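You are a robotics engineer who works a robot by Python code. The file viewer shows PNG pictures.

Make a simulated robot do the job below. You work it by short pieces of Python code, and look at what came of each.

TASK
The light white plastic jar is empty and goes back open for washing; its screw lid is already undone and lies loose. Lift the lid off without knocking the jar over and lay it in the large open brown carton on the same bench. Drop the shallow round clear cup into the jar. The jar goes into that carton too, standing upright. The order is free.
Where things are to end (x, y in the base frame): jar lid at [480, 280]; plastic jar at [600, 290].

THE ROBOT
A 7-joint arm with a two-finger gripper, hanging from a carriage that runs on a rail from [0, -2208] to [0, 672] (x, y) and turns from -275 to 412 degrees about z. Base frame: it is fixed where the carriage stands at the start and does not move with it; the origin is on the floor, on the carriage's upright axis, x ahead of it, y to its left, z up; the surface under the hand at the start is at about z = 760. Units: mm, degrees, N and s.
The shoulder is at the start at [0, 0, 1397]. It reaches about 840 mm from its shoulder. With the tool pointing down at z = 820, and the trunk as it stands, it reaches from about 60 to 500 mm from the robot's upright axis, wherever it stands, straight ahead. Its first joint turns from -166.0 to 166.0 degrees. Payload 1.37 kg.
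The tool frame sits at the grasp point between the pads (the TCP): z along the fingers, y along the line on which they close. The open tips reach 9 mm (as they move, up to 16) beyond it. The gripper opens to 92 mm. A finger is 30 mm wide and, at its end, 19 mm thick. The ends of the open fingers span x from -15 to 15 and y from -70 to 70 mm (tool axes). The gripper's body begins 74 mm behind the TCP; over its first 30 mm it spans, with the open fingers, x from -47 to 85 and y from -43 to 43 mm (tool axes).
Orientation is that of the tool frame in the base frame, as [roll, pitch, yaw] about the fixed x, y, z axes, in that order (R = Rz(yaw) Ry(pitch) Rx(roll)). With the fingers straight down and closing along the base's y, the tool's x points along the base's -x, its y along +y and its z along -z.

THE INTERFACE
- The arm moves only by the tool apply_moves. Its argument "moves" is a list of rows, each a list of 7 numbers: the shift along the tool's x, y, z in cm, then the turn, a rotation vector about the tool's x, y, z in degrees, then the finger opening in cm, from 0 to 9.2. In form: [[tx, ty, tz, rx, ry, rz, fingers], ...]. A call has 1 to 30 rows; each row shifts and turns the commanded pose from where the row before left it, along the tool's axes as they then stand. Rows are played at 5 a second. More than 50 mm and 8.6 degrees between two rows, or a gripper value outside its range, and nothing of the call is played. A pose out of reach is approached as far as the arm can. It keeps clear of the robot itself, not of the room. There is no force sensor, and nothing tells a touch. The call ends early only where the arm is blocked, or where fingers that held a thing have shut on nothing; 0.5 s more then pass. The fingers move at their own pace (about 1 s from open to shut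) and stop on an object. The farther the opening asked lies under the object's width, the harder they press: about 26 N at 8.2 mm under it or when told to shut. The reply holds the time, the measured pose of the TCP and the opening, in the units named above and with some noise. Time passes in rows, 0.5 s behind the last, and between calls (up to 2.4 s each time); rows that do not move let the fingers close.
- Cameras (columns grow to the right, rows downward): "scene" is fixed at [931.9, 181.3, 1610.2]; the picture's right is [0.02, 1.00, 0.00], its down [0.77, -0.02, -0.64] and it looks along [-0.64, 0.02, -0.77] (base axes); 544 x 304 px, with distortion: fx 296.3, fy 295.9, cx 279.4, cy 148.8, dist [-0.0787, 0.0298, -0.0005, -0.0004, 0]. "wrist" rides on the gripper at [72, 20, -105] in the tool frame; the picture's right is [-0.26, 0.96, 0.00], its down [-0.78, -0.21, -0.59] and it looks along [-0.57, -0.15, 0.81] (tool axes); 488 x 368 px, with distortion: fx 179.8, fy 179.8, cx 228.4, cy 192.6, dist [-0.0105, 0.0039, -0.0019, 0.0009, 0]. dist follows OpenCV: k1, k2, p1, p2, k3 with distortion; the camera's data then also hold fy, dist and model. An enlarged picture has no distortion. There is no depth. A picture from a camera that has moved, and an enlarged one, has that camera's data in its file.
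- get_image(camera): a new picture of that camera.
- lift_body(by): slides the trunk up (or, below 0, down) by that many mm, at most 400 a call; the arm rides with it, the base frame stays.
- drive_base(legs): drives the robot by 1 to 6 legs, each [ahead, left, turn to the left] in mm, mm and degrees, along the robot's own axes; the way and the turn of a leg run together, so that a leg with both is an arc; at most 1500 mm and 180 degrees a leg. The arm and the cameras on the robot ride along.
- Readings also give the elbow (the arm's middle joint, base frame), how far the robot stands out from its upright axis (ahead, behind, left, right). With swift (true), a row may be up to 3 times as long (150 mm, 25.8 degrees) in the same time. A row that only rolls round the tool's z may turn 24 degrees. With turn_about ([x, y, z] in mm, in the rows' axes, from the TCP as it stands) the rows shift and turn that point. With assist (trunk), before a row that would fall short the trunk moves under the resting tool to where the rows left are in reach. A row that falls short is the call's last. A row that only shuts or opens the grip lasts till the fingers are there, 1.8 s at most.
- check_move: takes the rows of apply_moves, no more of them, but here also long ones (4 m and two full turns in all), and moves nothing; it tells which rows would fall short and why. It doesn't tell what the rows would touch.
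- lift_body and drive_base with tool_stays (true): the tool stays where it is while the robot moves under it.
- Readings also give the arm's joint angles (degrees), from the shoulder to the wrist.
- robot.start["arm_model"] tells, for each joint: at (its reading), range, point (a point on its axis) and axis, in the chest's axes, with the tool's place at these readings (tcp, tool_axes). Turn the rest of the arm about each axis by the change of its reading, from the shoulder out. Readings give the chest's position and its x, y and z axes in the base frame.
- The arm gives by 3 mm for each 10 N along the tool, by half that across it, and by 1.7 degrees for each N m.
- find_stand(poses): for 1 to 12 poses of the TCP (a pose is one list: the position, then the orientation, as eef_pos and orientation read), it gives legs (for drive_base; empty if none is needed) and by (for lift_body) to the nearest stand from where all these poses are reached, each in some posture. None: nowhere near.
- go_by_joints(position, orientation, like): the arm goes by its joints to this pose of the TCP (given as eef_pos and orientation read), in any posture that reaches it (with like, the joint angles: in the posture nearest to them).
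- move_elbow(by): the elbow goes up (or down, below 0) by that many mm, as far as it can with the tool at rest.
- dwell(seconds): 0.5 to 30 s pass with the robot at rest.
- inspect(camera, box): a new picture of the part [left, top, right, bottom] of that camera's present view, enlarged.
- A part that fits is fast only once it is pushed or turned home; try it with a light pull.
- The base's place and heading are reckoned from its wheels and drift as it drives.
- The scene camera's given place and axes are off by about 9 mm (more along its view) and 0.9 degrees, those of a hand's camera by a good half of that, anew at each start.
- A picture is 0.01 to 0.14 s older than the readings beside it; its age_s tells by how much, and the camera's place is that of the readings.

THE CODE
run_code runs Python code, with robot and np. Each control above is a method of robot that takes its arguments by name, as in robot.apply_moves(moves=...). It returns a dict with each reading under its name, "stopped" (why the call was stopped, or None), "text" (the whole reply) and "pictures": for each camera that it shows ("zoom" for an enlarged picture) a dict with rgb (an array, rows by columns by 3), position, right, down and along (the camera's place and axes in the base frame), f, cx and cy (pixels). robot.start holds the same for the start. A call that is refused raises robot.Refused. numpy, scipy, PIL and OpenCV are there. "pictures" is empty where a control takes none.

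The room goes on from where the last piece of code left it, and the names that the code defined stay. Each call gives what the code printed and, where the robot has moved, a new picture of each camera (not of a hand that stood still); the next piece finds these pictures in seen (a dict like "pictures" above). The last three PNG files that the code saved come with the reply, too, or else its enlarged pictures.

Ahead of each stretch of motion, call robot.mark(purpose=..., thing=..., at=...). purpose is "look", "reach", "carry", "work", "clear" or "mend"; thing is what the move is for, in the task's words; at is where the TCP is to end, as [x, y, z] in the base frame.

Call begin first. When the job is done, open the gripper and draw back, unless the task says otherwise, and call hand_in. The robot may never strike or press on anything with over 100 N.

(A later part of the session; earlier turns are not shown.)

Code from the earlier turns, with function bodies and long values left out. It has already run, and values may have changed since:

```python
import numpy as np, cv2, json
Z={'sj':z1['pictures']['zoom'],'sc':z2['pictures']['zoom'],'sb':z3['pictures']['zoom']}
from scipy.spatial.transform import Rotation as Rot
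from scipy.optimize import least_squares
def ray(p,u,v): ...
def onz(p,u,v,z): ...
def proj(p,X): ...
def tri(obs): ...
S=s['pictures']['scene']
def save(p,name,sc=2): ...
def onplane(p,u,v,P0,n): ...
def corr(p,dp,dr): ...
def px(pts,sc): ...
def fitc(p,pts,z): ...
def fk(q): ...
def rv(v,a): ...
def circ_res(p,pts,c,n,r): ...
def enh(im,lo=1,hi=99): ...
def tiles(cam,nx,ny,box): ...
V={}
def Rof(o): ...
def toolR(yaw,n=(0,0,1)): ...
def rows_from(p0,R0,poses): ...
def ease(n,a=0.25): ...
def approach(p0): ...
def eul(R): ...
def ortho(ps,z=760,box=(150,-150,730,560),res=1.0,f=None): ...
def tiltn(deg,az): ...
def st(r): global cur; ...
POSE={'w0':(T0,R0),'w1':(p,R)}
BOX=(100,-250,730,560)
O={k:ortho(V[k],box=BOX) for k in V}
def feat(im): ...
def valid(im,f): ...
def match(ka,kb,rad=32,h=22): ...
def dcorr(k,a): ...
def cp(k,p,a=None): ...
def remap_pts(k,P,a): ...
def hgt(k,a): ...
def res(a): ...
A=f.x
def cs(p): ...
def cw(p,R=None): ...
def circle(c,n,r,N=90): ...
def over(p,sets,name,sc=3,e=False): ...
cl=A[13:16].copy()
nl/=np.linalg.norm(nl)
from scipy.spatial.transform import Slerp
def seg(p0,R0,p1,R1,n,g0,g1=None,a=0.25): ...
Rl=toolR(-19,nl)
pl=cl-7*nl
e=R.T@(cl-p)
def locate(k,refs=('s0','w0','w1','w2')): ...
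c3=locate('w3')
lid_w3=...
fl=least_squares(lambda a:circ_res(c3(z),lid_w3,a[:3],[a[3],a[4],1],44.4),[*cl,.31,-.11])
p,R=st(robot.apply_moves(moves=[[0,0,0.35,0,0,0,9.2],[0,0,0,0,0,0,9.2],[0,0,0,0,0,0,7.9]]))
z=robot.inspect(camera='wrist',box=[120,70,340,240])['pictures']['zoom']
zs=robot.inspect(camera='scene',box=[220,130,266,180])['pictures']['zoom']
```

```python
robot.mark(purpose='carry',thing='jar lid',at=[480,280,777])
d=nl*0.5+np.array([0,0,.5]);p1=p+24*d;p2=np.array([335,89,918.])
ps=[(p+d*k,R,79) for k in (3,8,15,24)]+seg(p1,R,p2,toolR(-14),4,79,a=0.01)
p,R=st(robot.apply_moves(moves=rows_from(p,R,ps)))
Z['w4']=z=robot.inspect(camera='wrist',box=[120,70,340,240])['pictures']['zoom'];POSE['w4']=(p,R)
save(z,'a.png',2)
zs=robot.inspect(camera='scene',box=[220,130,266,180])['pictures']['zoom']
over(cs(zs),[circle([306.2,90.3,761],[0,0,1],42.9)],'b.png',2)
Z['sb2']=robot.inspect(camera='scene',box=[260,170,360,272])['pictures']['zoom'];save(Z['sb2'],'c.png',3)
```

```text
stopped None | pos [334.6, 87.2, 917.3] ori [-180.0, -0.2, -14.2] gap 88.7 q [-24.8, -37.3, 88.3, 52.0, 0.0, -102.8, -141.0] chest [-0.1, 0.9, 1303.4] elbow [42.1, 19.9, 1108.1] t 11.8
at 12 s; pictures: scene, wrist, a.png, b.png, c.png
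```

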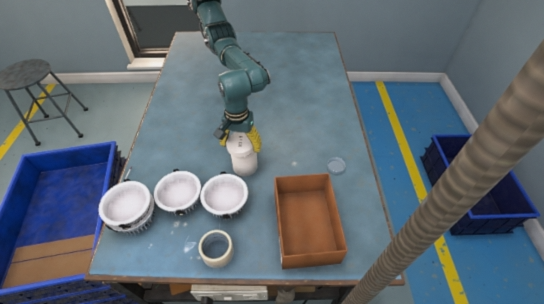

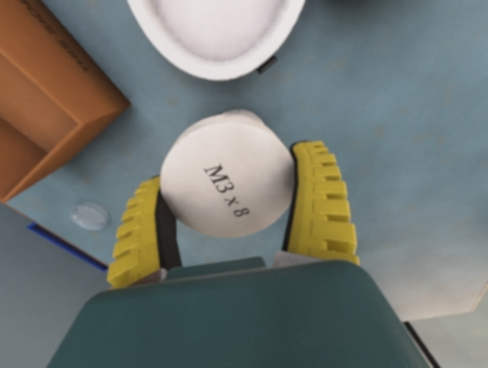

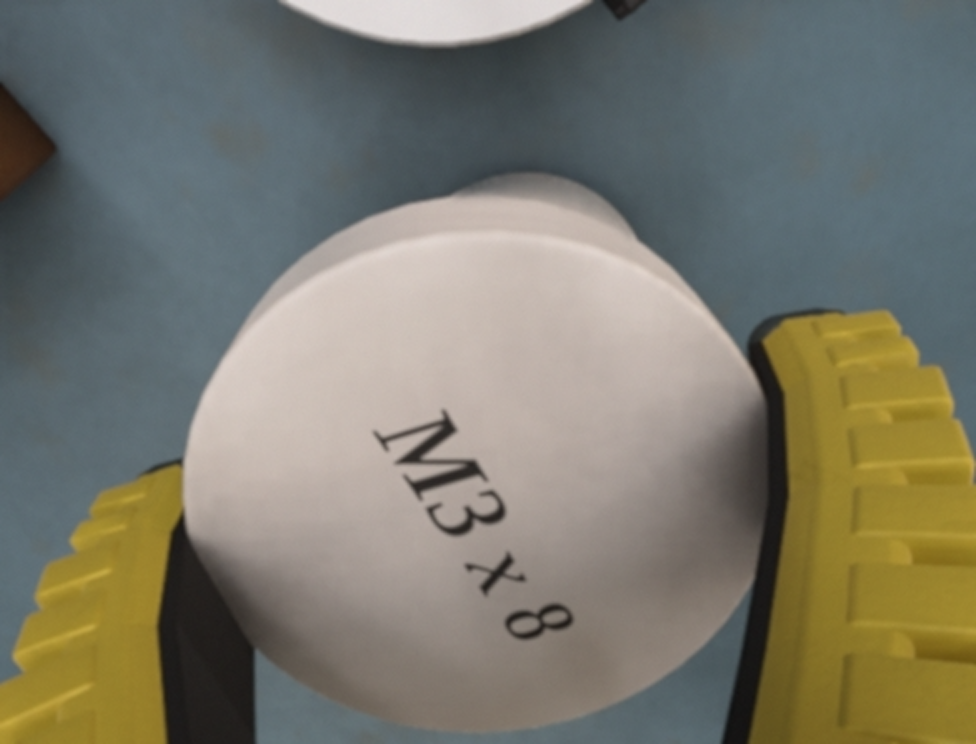

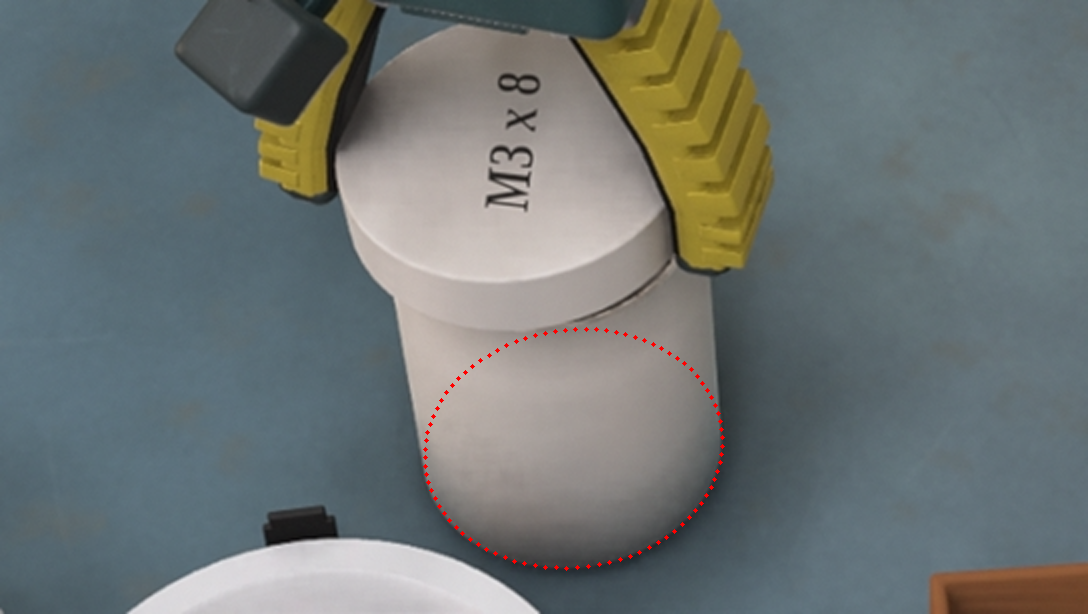

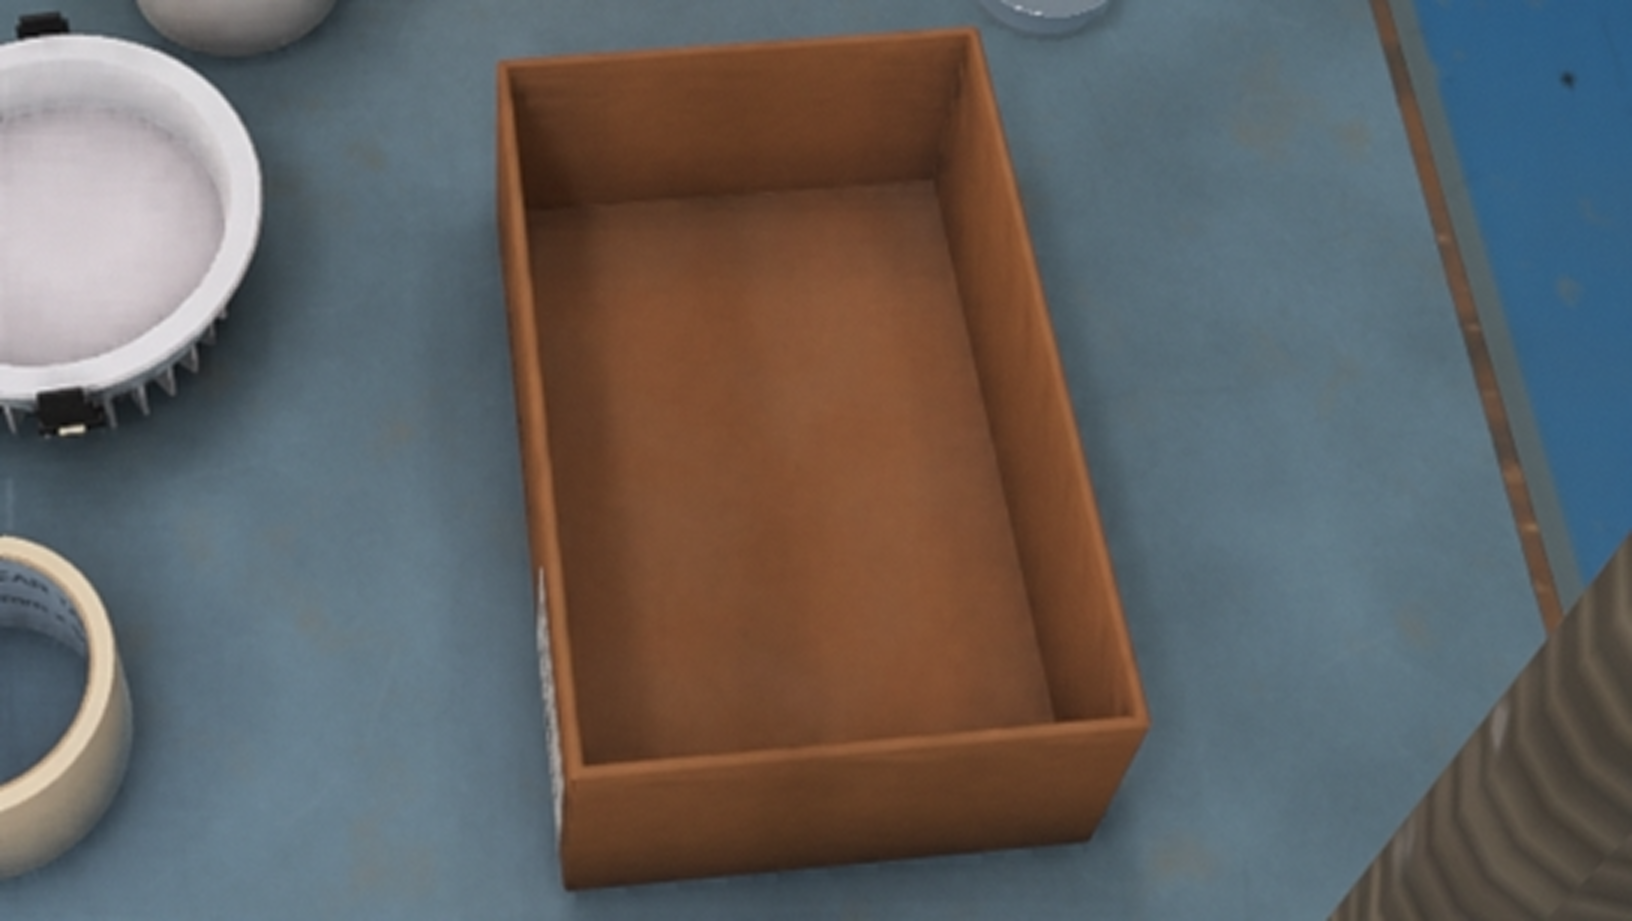

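```python
sb=cs(Z['sb2']);wb=cp('w0',Z['wb'])
print(tri([(sb,*px((978,28),3)),(wb,368,56.5)]),tri([(sb,*px((499,61),3)),(wb,99,141)]),tri([(sb,*px((1150,722),3)),(wb,336,342)]))
print('floor corner',tri([(sb,*px((934,180),3)),(sb,*px((934,180),3)),(wb,289,30)]))
for z_ in (850,855,860):
    print(z_,'outer',[onz(sb,*px(uv,3),z_)[:2] for uv in [(499,61),(978,28),(1150,722),(567,779)]],'inner',[onz(sb,*px(uv,3),z_)[:2] for uv in [(511,67),(968,36),(1134,715),(584,766)]])
print('bottom',[onz(sb,*px(uv,3),759.6)[:2] for uv in [(565,890),(1090,840)]],[onz(wb,*uv,759.6)[:2] for uv in [(75,100),(289,28)]])
print('floor',[onz(sb,*px((934,180),3),z_) for z_ in (760,763,766)])
lid_w4=px([(490,231),(390,245),(300,287),(235,350),(198,420),(184,490),(205,580),(265,660),(370,716),(490,733),(610,713),(710,650),(760,570),(755,372),(700,308),(630,262),(560,238)],2)
q=cw(Z['w4']);print('cam in tool',R.T@(q['position']-p))
fl=least_squares(lambda a:circ_res(q,lid_w4,a[:3],[a[3],a[4],1],44.4),[*p,0,0]);print(fl.x,fl.x[3:]*57.3,R.T@(fl.x[:3]-p),abs(fl.fun).max())
zs_=cs(zs)
top=px([(345,203),(385,250),(440,275),(500,282),(570,270),(630,242),(665,208),(336,160),(350,108)],2);bot=px([(355,250),(395,297),(450,324),(510,331),(570,321),(630,293),(668,260)],2)
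for z_ in (923,925,927): print(z_,fitc(zs_,top,z_),fitc(zs_,bot,z_-20))
```

```text
(array([408.3, 359.7, 858.5]), [0.3, 0.3]) (array([419.8, 192.3, 858.9]), [0.6, 0.6]) (array([655.2, 376.5, 861. ]), [0.1, 0.1])
floor corner (array([410. , 357.7, 761.9]), [0.7, 0.7, 1.3])
850 outer [array([413.84, 191.86]), array([402.17, 362.03]), array([651.11, 379.5 ]), array([664.32, 207.48])] inner [array([416.43, 196.01]), array([405.56, 358.01]), array([648.94, 375.13]), array([660.67, 212.53])]
855 outer [array([417.26, 191.78]), array([405.67, 360.82]), array([652.96, 378.18]), array([666.09, 207.3 ])] inner [array([419.83, 195.9 ]), array([409.04, 356.84]), array([650.81, 373.84]), array([662.47, 212.31])]
860 outer [array([420.68, 191.7 ]), array([409.17, 359.62]), array([654.82, 376.86]), array([667.86, 207.11])] inner [array([423.24, 195.79]), array([412.52, 355.66]), array([652.68, 372.56]), array([664.26, 212.1 ])]
bottom [array([667.06, 209.02]), array([655.09, 377.35])] [array([421.15, 192.92]), array([408.96, 360.16])]
floor [array([409.11, 357.5 , 760.  ]), array([410.96, 356.87, 763.  ]), array([412.81, 356.24, 766.  ])]
cam in tool [  69.62   16.19 -105.96]
[335.83  88.68 927.83   0.02  -0.03] [ 0.9  -1.79] [  0.87  -1.74 -10.53] 0.6752781961399705
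923 (array([332.98,  87.58,  43.8 ]), np.float64(0.48)) (array([331.86,  87.76,  44.03]), np.float64(0.27))
925 (array([334.73,  87.85,  43.68]), np.float64(0.47)) (array([333.56,  88.02,  43.91]), np.float64(0.27))
927 (array([336.48,  88.12,  43.55]), np.float64(0.47)) (array([335.26,  88.28,  43.78]), np.float64(0.27))
at 12 s; pictures: none, as the robot has not moved
```

```python
p,R=st(robot.drive_base(legs=[[0,190,0]]));print(cur['robot x, y, heading'],cur['chest axes'])
V['w5']=tiles('wrist',3,2,[0,0,487,245]);POSE['w5']=(p,R);O['w5']=ortho(V['w5'],box=BOX);c5=locate('w5')
Z['w5c']=robot.inspect(camera='wrist',box=[0,60,244,245])['pictures']['zoom']
ps=[(np.array([480,280,900.]),toolR(3),79),(np.array([480,280,777.]),toolR(3),79)]
print(robot.check_move(moves=rows_from(p,R,ps))['text'])
Z['sj3']=robot.inspect(camera='scene',box=[220,130,266,180])['pictures']['zoom'];save(Z['sj3'],'a.png',3)
```

```text
stopped None | pos [335.7, 279.5, 916.5] ori [-179.5, 0.0, -14.3] gap 88.7 q [-24.5, -37.4, 88.3, 52.2, 0.4, -102.7, -141.2] chest [-1.6, 192.1, 1303.5] elbow [44.0, 212.0, 1111.3] t 13.5
[-1.6, 190.4, 0.3] [[1.0, -0.0014, 0.0], [0.0014, 1.0, 0.0], [0.0, 0.0, 1.0]]
locate w5 83 [-0.52 -0.24  0.23 -0.   -0.01  0.02] 0.1387815719198784
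every row is in reach
at 13 s; pictures: scene, wrist, a.png
```

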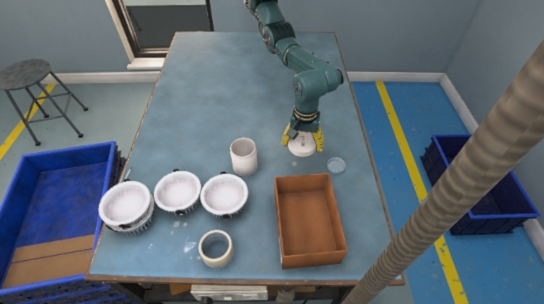

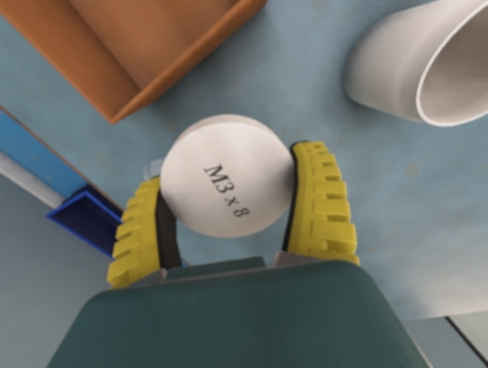

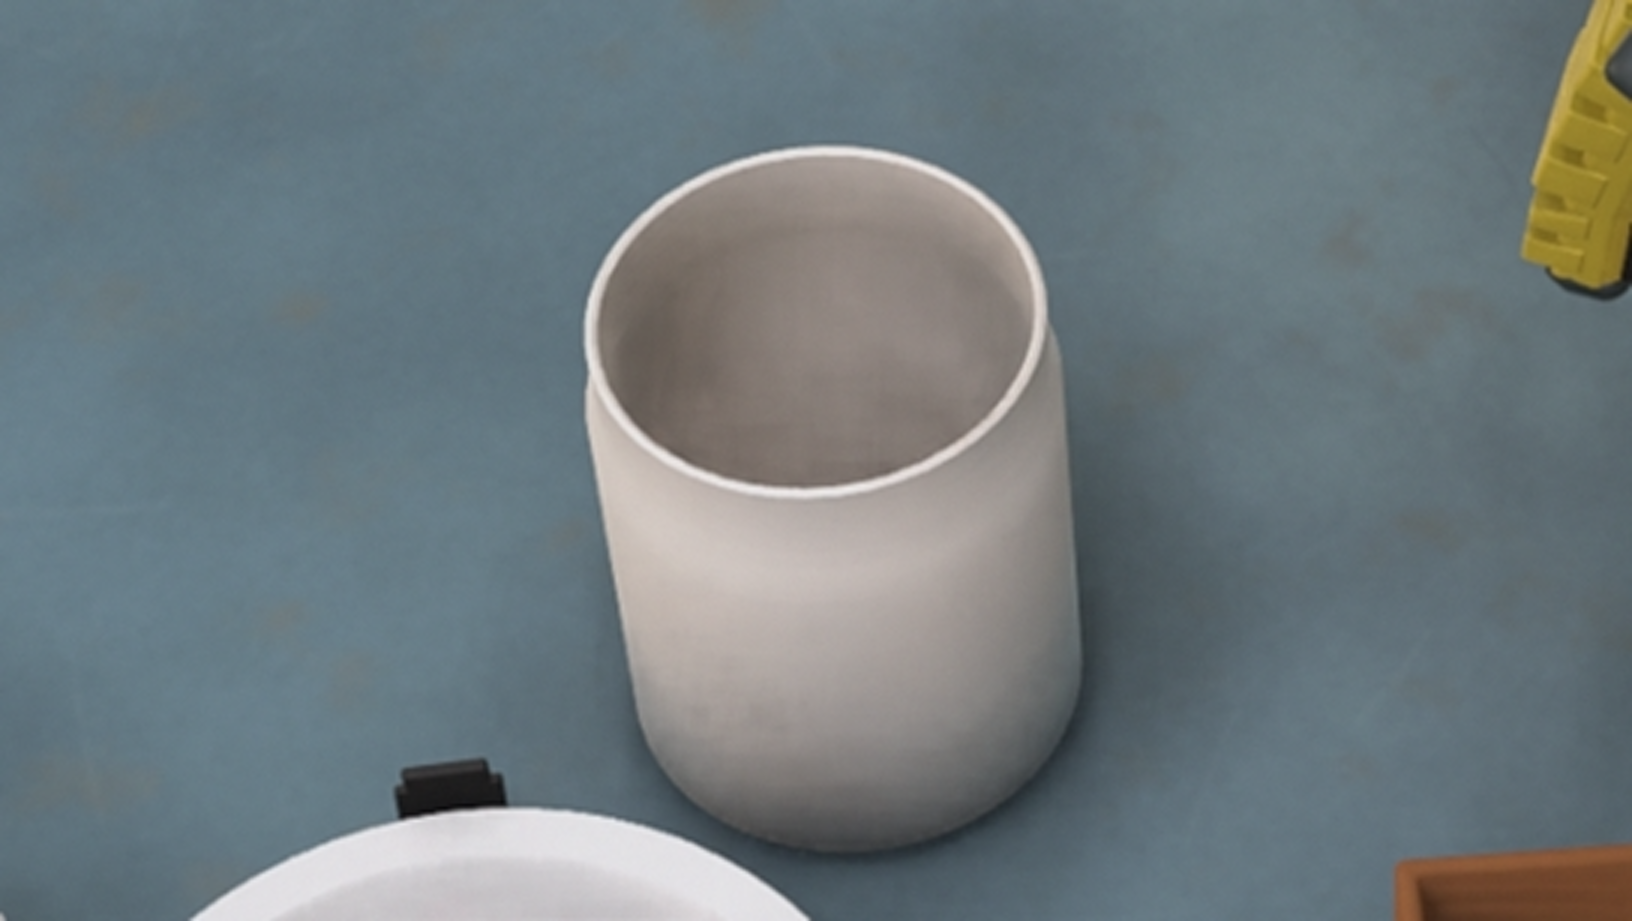

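```python
Z['w5j']=robot.inspect(camera='wrist',box=[335,0,487,135])['pictures']['zoom']
def path(wps,blend=20,step=28,rstep=7.5,a=0.2,n=None):
    # wps: (p,R,g); corners rounded, eased timing
    Ps=np.array([w[0] for w in wps],float);sl=Slerp(range(len(wps)),Rot.from_matrix([w[1] for w in wps]));gs=[w[2] for w in wps]
    L=np.maximum(np.linalg.norm(np.diff(Ps,axis=0),axis=1),1e-3);Sx=np.r_[0,np.cumsum(L)];ss=np.linspace(0,Sx[-1],1500)
    u=np.interp(ss,Sx,range(len(wps)));X=np.stack([np.interp(ss,Sx,Ps[:,i]) for i in range(3)],1)
    for i in range(1,len(wps)-1):
        b=min(blend,L[i-1]/2,L[i]/2);m=abs(ss-Sx[i])<b;t=((ss[m]-Sx[i]+b)/(2*b))[:,None]
        X[m]=(1-t)**2*(Ps[i]+(Ps[i-1]-Ps[i])*b/L[i-1])+2*t*(1-t)*Ps[i]+t**2*(Ps[i]+(Ps[i+1]-Ps[i])*b/L[i])
    Rs=sl(u);c=np.r_[0,np.cumsum(np.maximum(np.linalg.norm(np.diff(X,axis=0),axis=1)/step,np.degrees((Rs[:-1].inv()*Rs[1:]).magnitude())/rstep))]
    if n is None:
        n=2
        while np.diff(np.r_[0,ease(n,a)]).max()*c[-1]>1: n+=1
    idx=[min(int(np.searchsorted(c,e*c[-1]-1e-9)),len(c)-1) for e in ease(n,a)]
    return [(X[i],Rs[i].as_matrix(),float(np.interp(u[i],range(len(wps)),gs))) for i in idx]
def go(ps,**kw):
    global p,R,CP,CR
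    rows=rows_from(CP,CR,ps);print(len(rows),'rows')
    p,R=st(robot.apply_moves(moves=rows,**kw));CP,CR=np.array(ps[-1][0],float),ps[-1][1]
    print('measured-aim',p-CP,np.degrees(Rot.from_matrix(R@CR.T).as_rotvec()))
CP=np.array([335.2,279.2,917.]);CR=toolR(-14.2)
Rp=toolR(3)
go(path([(CP,CR,79),([481,280,905],Rp,79),([481,280,790],Rp,79)],blend=30))
z=robot.inspect(camera='scene',box=[260,160,360,262])['pictures']['zoom'];save(z,'a.png',2)
Z['w6']=robot.inspect(camera='wrist',box=[60,20,400,275])['pictures']['zoom'];save(Z['w6'],'b.png',2)
save(Z['w5j'],'c.png',3)
```

```text
11 rows
stopped None | pos [482.5, 281.0, 789.3] ori [-179.4, -0.4, 2.7] gap 88.7 q [-17.4, 21.6, 39.1, 16.4, 0.4, -76.7, -165.5] chest [-0.5, 191.6, 1303.6] elbow [201.2, 254.5, 1115.2] t 16.1
measured-aim [ 1.5  1.  -0.7] [ 0.62 -0.37 -0.3 ]
at 16 s; pictures: scene, wrist, a.png, b.png, c.png
```

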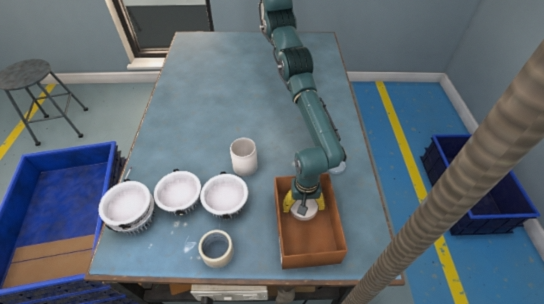

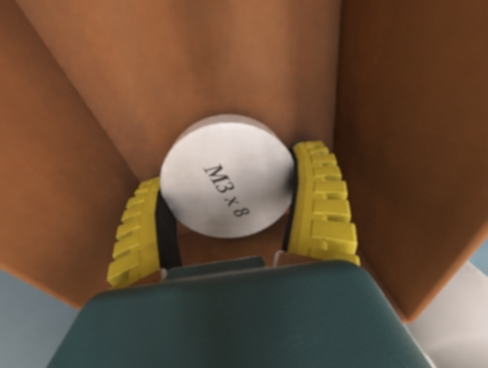

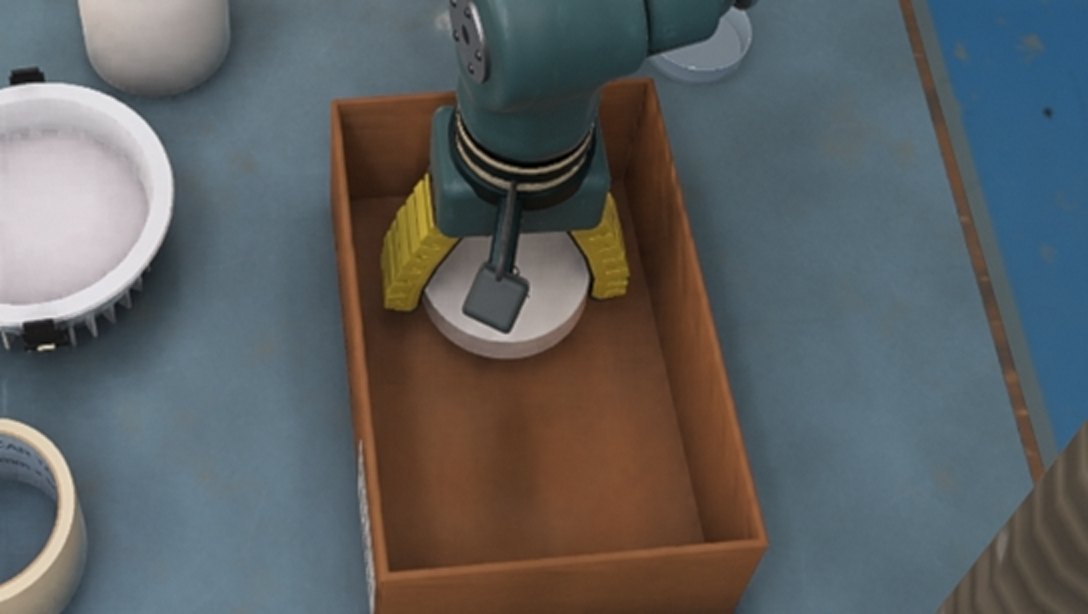

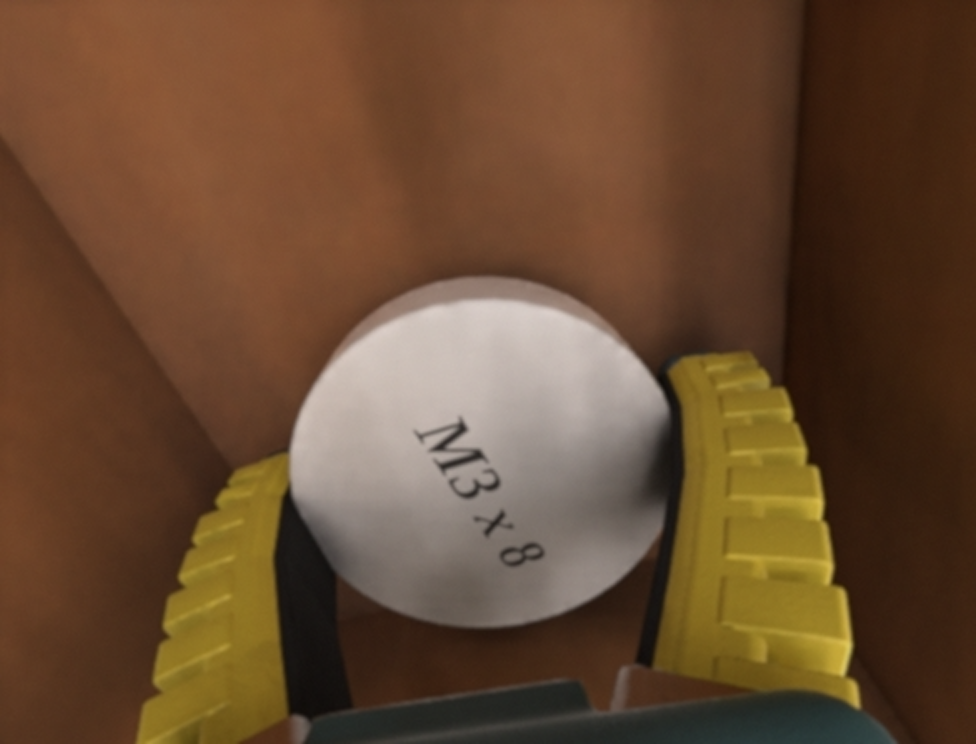

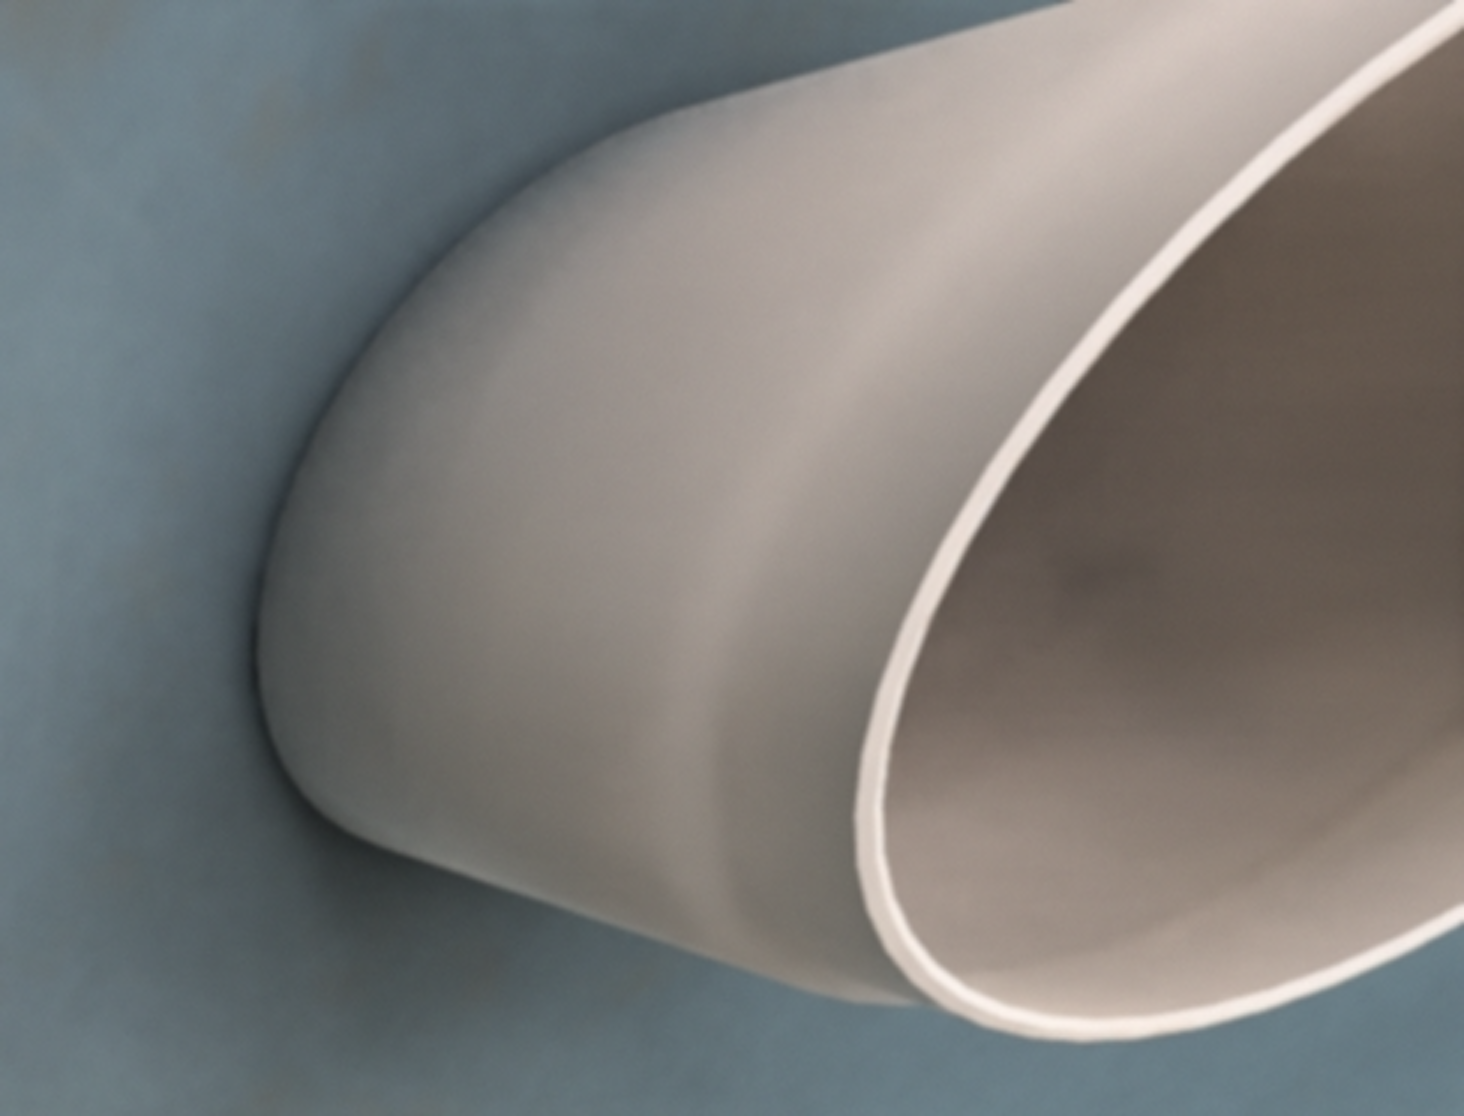

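```python
q=cw(Z['w6'])
for z_ in (761,764,767):
    Lp=np.array([onz(q,*px(uv,2),z_) for uv in [(0,140),(110,294),(228,462)]]);Rp_=np.array([onz(q,*px(uv,2),z_) for uv in [(804,0),(795,200),(785,370)]])
    ny=np.array([-np.sin(np.radians(3.95)),np.cos(np.radians(3.95)),0]);print(z_,(Lp-[480,280,0])@ny,(Rp_-[480,280,0])@ny)
rim_s=px([(830,145),(730,161),(650,206),(600,272),(584,340),(605,410),(670,470),(740,494),(810,500),(900,484),(980,440),(1030,375),(1047,305),(1028,237),(980,187),(910,155)],3)
rim_si=px([(830,156),(730,171),(655,216),(610,275),(598,335),(618,402),(675,457),(810,487),(900,471),(975,428),(1020,368),(1034,305),(1015,240),(910,166)],3)
rim_w=px([(1440,0),(1250,150),(1100,305),(980,475),(895,640),(855,810),(870,925),(930,1002),(1010,1036),(1100,1042),(1250,1014),(1380,965),(1460,924)],3)
for z_ in (866,869,872,875): print(z_,fitc(cs(Z['sj3']),rim_s,z_),fitc(c5(Z['w5j']),rim_w,z_),fitc(cs(Z['sj3']),rim_si,z_))
cup_s=[(268,106),(245,112),(229,126),(223,145),(230,167),(250,185),(285,194),(312,190),(328,178),(335,157),(328,134),(305,114)]
cup_w=[(300,65),(255,75),(200,115),(160,170),(135,230),(131,275),(145,315),(175,335),(215,333),(270,306),(320,256),(352,195),(361,140),(350,95),(328,72)]
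cup_w2=[(191,193),(200,182),(225,179),(260,184),(290,196),(308,211),(313,222),(303,234),(275,238),(240,233),(210,219),(196,206)]
for z_ in (776,779,782): print(z_,fitc(cs(Z['sc']),cup_s,z_),fitc(cp('w0',Z['wc']),cup_w,z_),fitc(cp('w2',V['w2'][3]),cup_w2,z_))
print('cup base',fitc(cs(Z['sc']),[(228,172),(240,192),(260,203),(285,206),(310,199)],760),fitc(cp('w2',V['w2'][3]),[(210,170),(225,163),(245,162),(275,168),(300,180),(315,197)],760))
```

```text
761 [84.99 84.26 83.72] [-81.05 -81.68 -81.85]
764 [82.67 81.95 81.43] [-79.68 -80.3  -80.46]
767 [80.35 79.65 79.14] [-78.31 -78.92 -79.08]
866 (array([306.2 ,  89.83,  41.37]), np.float64(0.57)) (array([306.65,  88.45,  41.66]), np.float64(0.22)) (array([306.05,  89.82,  38.86]), np.float64(0.37))
869 (array([308.74,  90.19,  41.2 ]), np.float64(0.57)) (array([308.39,  91.42,  40.86]), np.float64(0.22)) (array([308.59,  90.18,  38.7 ]), np.float64(0.36))
872 (array([311.27,  90.55,  41.04]), np.float64(0.56)) (array([310.12,  94.39,  40.06]), np.float64(0.21)) (array([311.12,  90.55,  38.54]), np.float64(0.36))
875 (array([313.8 ,  90.92,  40.87]), np.float64(0.56)) (array([311.86,  97.36,  39.26]), np.float64(0.21)) (array([313.66,  90.91,  38.39]), np.float64(0.36))
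776 (array([313.92, 411.8 ,  32.12]), np.float64(0.69)) (array([314.81, 412.21,  32.  ]), np.float64(0.47)) (array([312.83, 413.91,  32.96]), np.float64(1.3))
779 (array([316.15, 410.96,  32.01]), np.float64(0.69)) (array([314.54, 410.28,  31.77]), np.float64(0.47)) (array([314.2 , 408.86,  32.52]), np.float64(1.28))
782 (array([318.38, 410.13,  31.89]), np.float64(0.68)) (array([314.26, 408.35,  31.55]), np.float64(0.46)) (array([315.56, 403.82,  32.07]), np.float64(1.27))
cup base (array([314.51, 411.89,  28.48]), np.float64(0.51)) (array([313.16, 412.76,  29.72]), np.float64(0.18))
at 16 s; pictures: none, as the robot has not moved
```

```python
pl_=np.array([480,279.8,777.])
go([(np.array([480.5,280,783.]),Rp,79),(np.array([480,279.8,778.7]),Rp,79),(pl_,Rp,79),(pl_,Rp,79)])
robot.mark(purpose='clear',thing='jar lid',at=[480,280,860])
go([(pl_,Rp,92)]+[(pl_+[0,0,k],Rp,92) for k in (6,22,50,83)])
z=robot.inspect(camera='scene',box=[260,160,360,262])['pictures']['zoom'];over(cs(z),[circle([480,280,784.5],[0,0,1],44.2)],'a.png',2)
if cur['stopped'] is None:
    robot.mark(purpose='reach',thing='shallow round clear cup',at=[314.5,411.5,779])
    go(path([(CP,CR,92),([480,280,905],Rp,92),([314.5,411.5,900],Rp,82),([314.5,411.5,808],Rp,82)],blend=35,step=36))
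    Z['w7']=robot.inspect(camera='wrist',box=[140,80,330,225])['pictures']['zoom'];over(cw(Z['w7']),[circle([314.5,411.5,777],[0,0,1],32,40)],'b.png',3)
```

```text
4 rows
stopped None | pos [482.9, 280.2, 777.8] ori [-179.4, -0.3, 2.7] gap 88.7 q [-17.5, 23.1, 36.2, 15.7, 0.5, -74.6, -165.4] chest [-0.4, 191.6, 1303.6] elbow [204.7, 255.2, 1109.7] t 16.9
measured-aim [2.9 0.4 0.8] [ 0.61 -0.27 -0.3 ]
5 rows
stopped None | pos [478.4, 280.6, 861.0] ori [-179.5, -0.5, 2.7] gap 91.9 q [-17.5, 12.3, 54.6, 22.7, 0.4, -89.1, -165.3] chest [-0.5, 191.6, 1303.5] elbow [183.0, 249.9, 1124.0] t 18.6
measured-aim [-1.6  0.8  1. ] [ 0.52 -0.47 -0.3 ]
11 rows
stopped None | pos [313.9, 412.8, 807.2] ori [-179.5, -0.3, 2.8] gap 81.2 q [-44.2, -19.1, 67.1, 39.5, 0.1, -86.9, -138.7] chest [-0.5, 191.6, 1303.6] elbow [63.9, 253.9, 1076.0] t 21.4
measured-aim [-0.6  1.3 -0.8] [ 0.51 -0.27 -0.2 ]
at 21 s; pictures: scene, wrist, a.png, b.png
```

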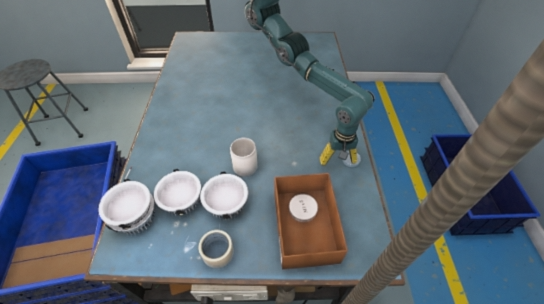

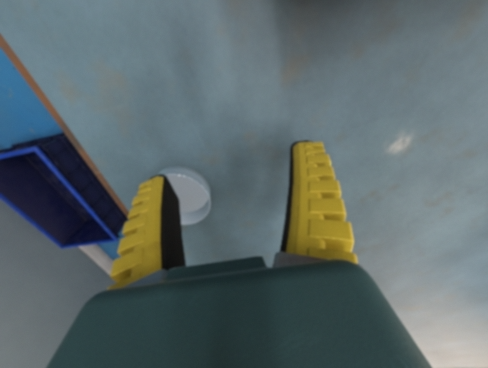

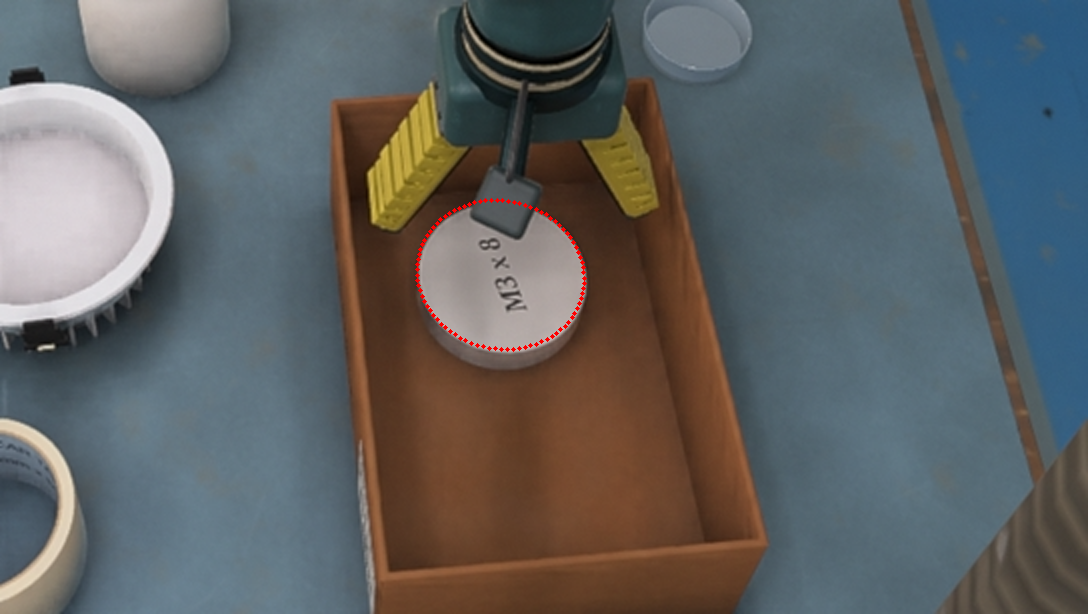

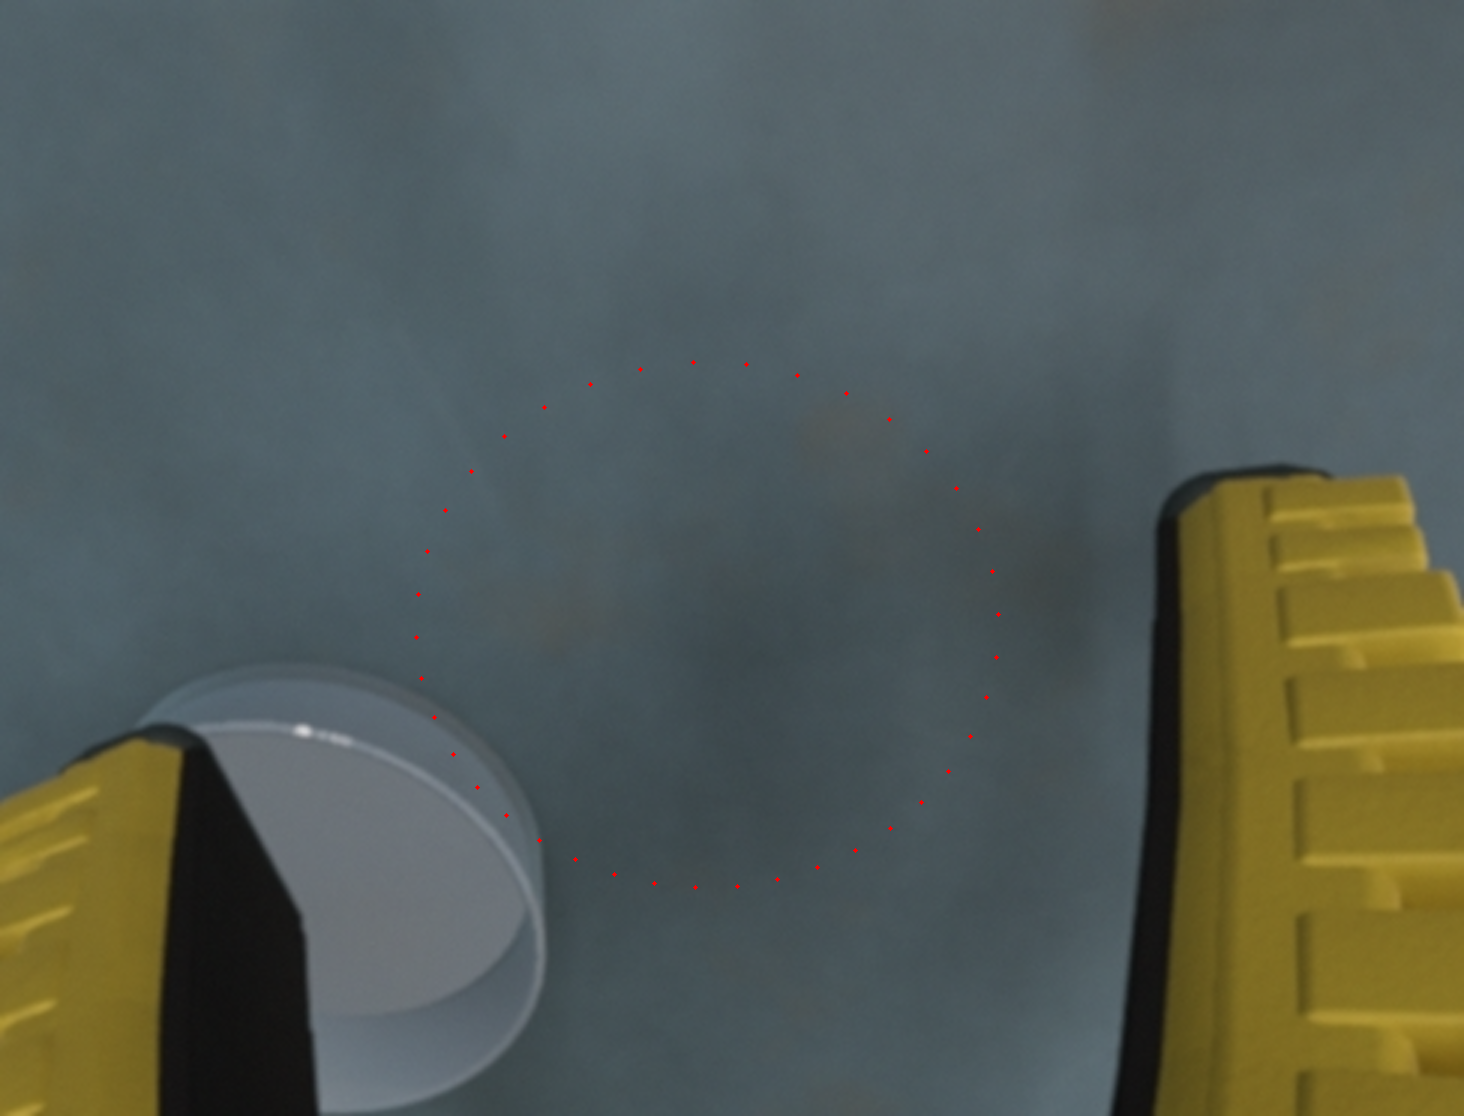

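```python
Z['sc2']=robot.inspect(camera='scene',box=[305,130,385,180])['pictures']['zoom'];over(cs(Z['sc2']),[circle([314.5,411.5,777],[0,0,1],32,40)],'a.png',3)
cr=px([(200,727),(260,723),(340,740),(420,775),(490,828),(530,890),(545,950),(530,1015),(480,1070),(400,1105),(340,1113)],3)
print(fitc(cw(Z['w7']),cr,777))
z=robot.inspect(camera='wrist',box=[140,80,330,225])['pictures']['zoom']
print('change between two wrist pictures',np.abs(cv2.GaussianBlur(z['rgb'].astype(float)-Z['w7']['rgb'],(0,0),1.5)).max())
now=robot.get_image(camera='scene')['pictures']['scene']
save(np.clip(np.abs(now['rgb'].astype(float)-S['rgb'])*3,0,255).astype(np.uint8),'b.png',3)
z=robot.inspect(camera='scene',box=[260,170,360,272])['pictures']['zoom']
CART=np.array([[420.3,191.7,859.5],[408.8,359.7,859.5],[654.6,377,859.5],[667.7,207.1,859.5]])
over(cs(z),[CART,circle([480,280,784.5],[0,0,1],44.2)],'c.png',3)
```

```text
(array([285.35, 471.43,  31.98]), np.float64(0.34))
change between two wrist pictures 10.344621134546435
at 21 s; pictures: a.png, b.png, c.png
```

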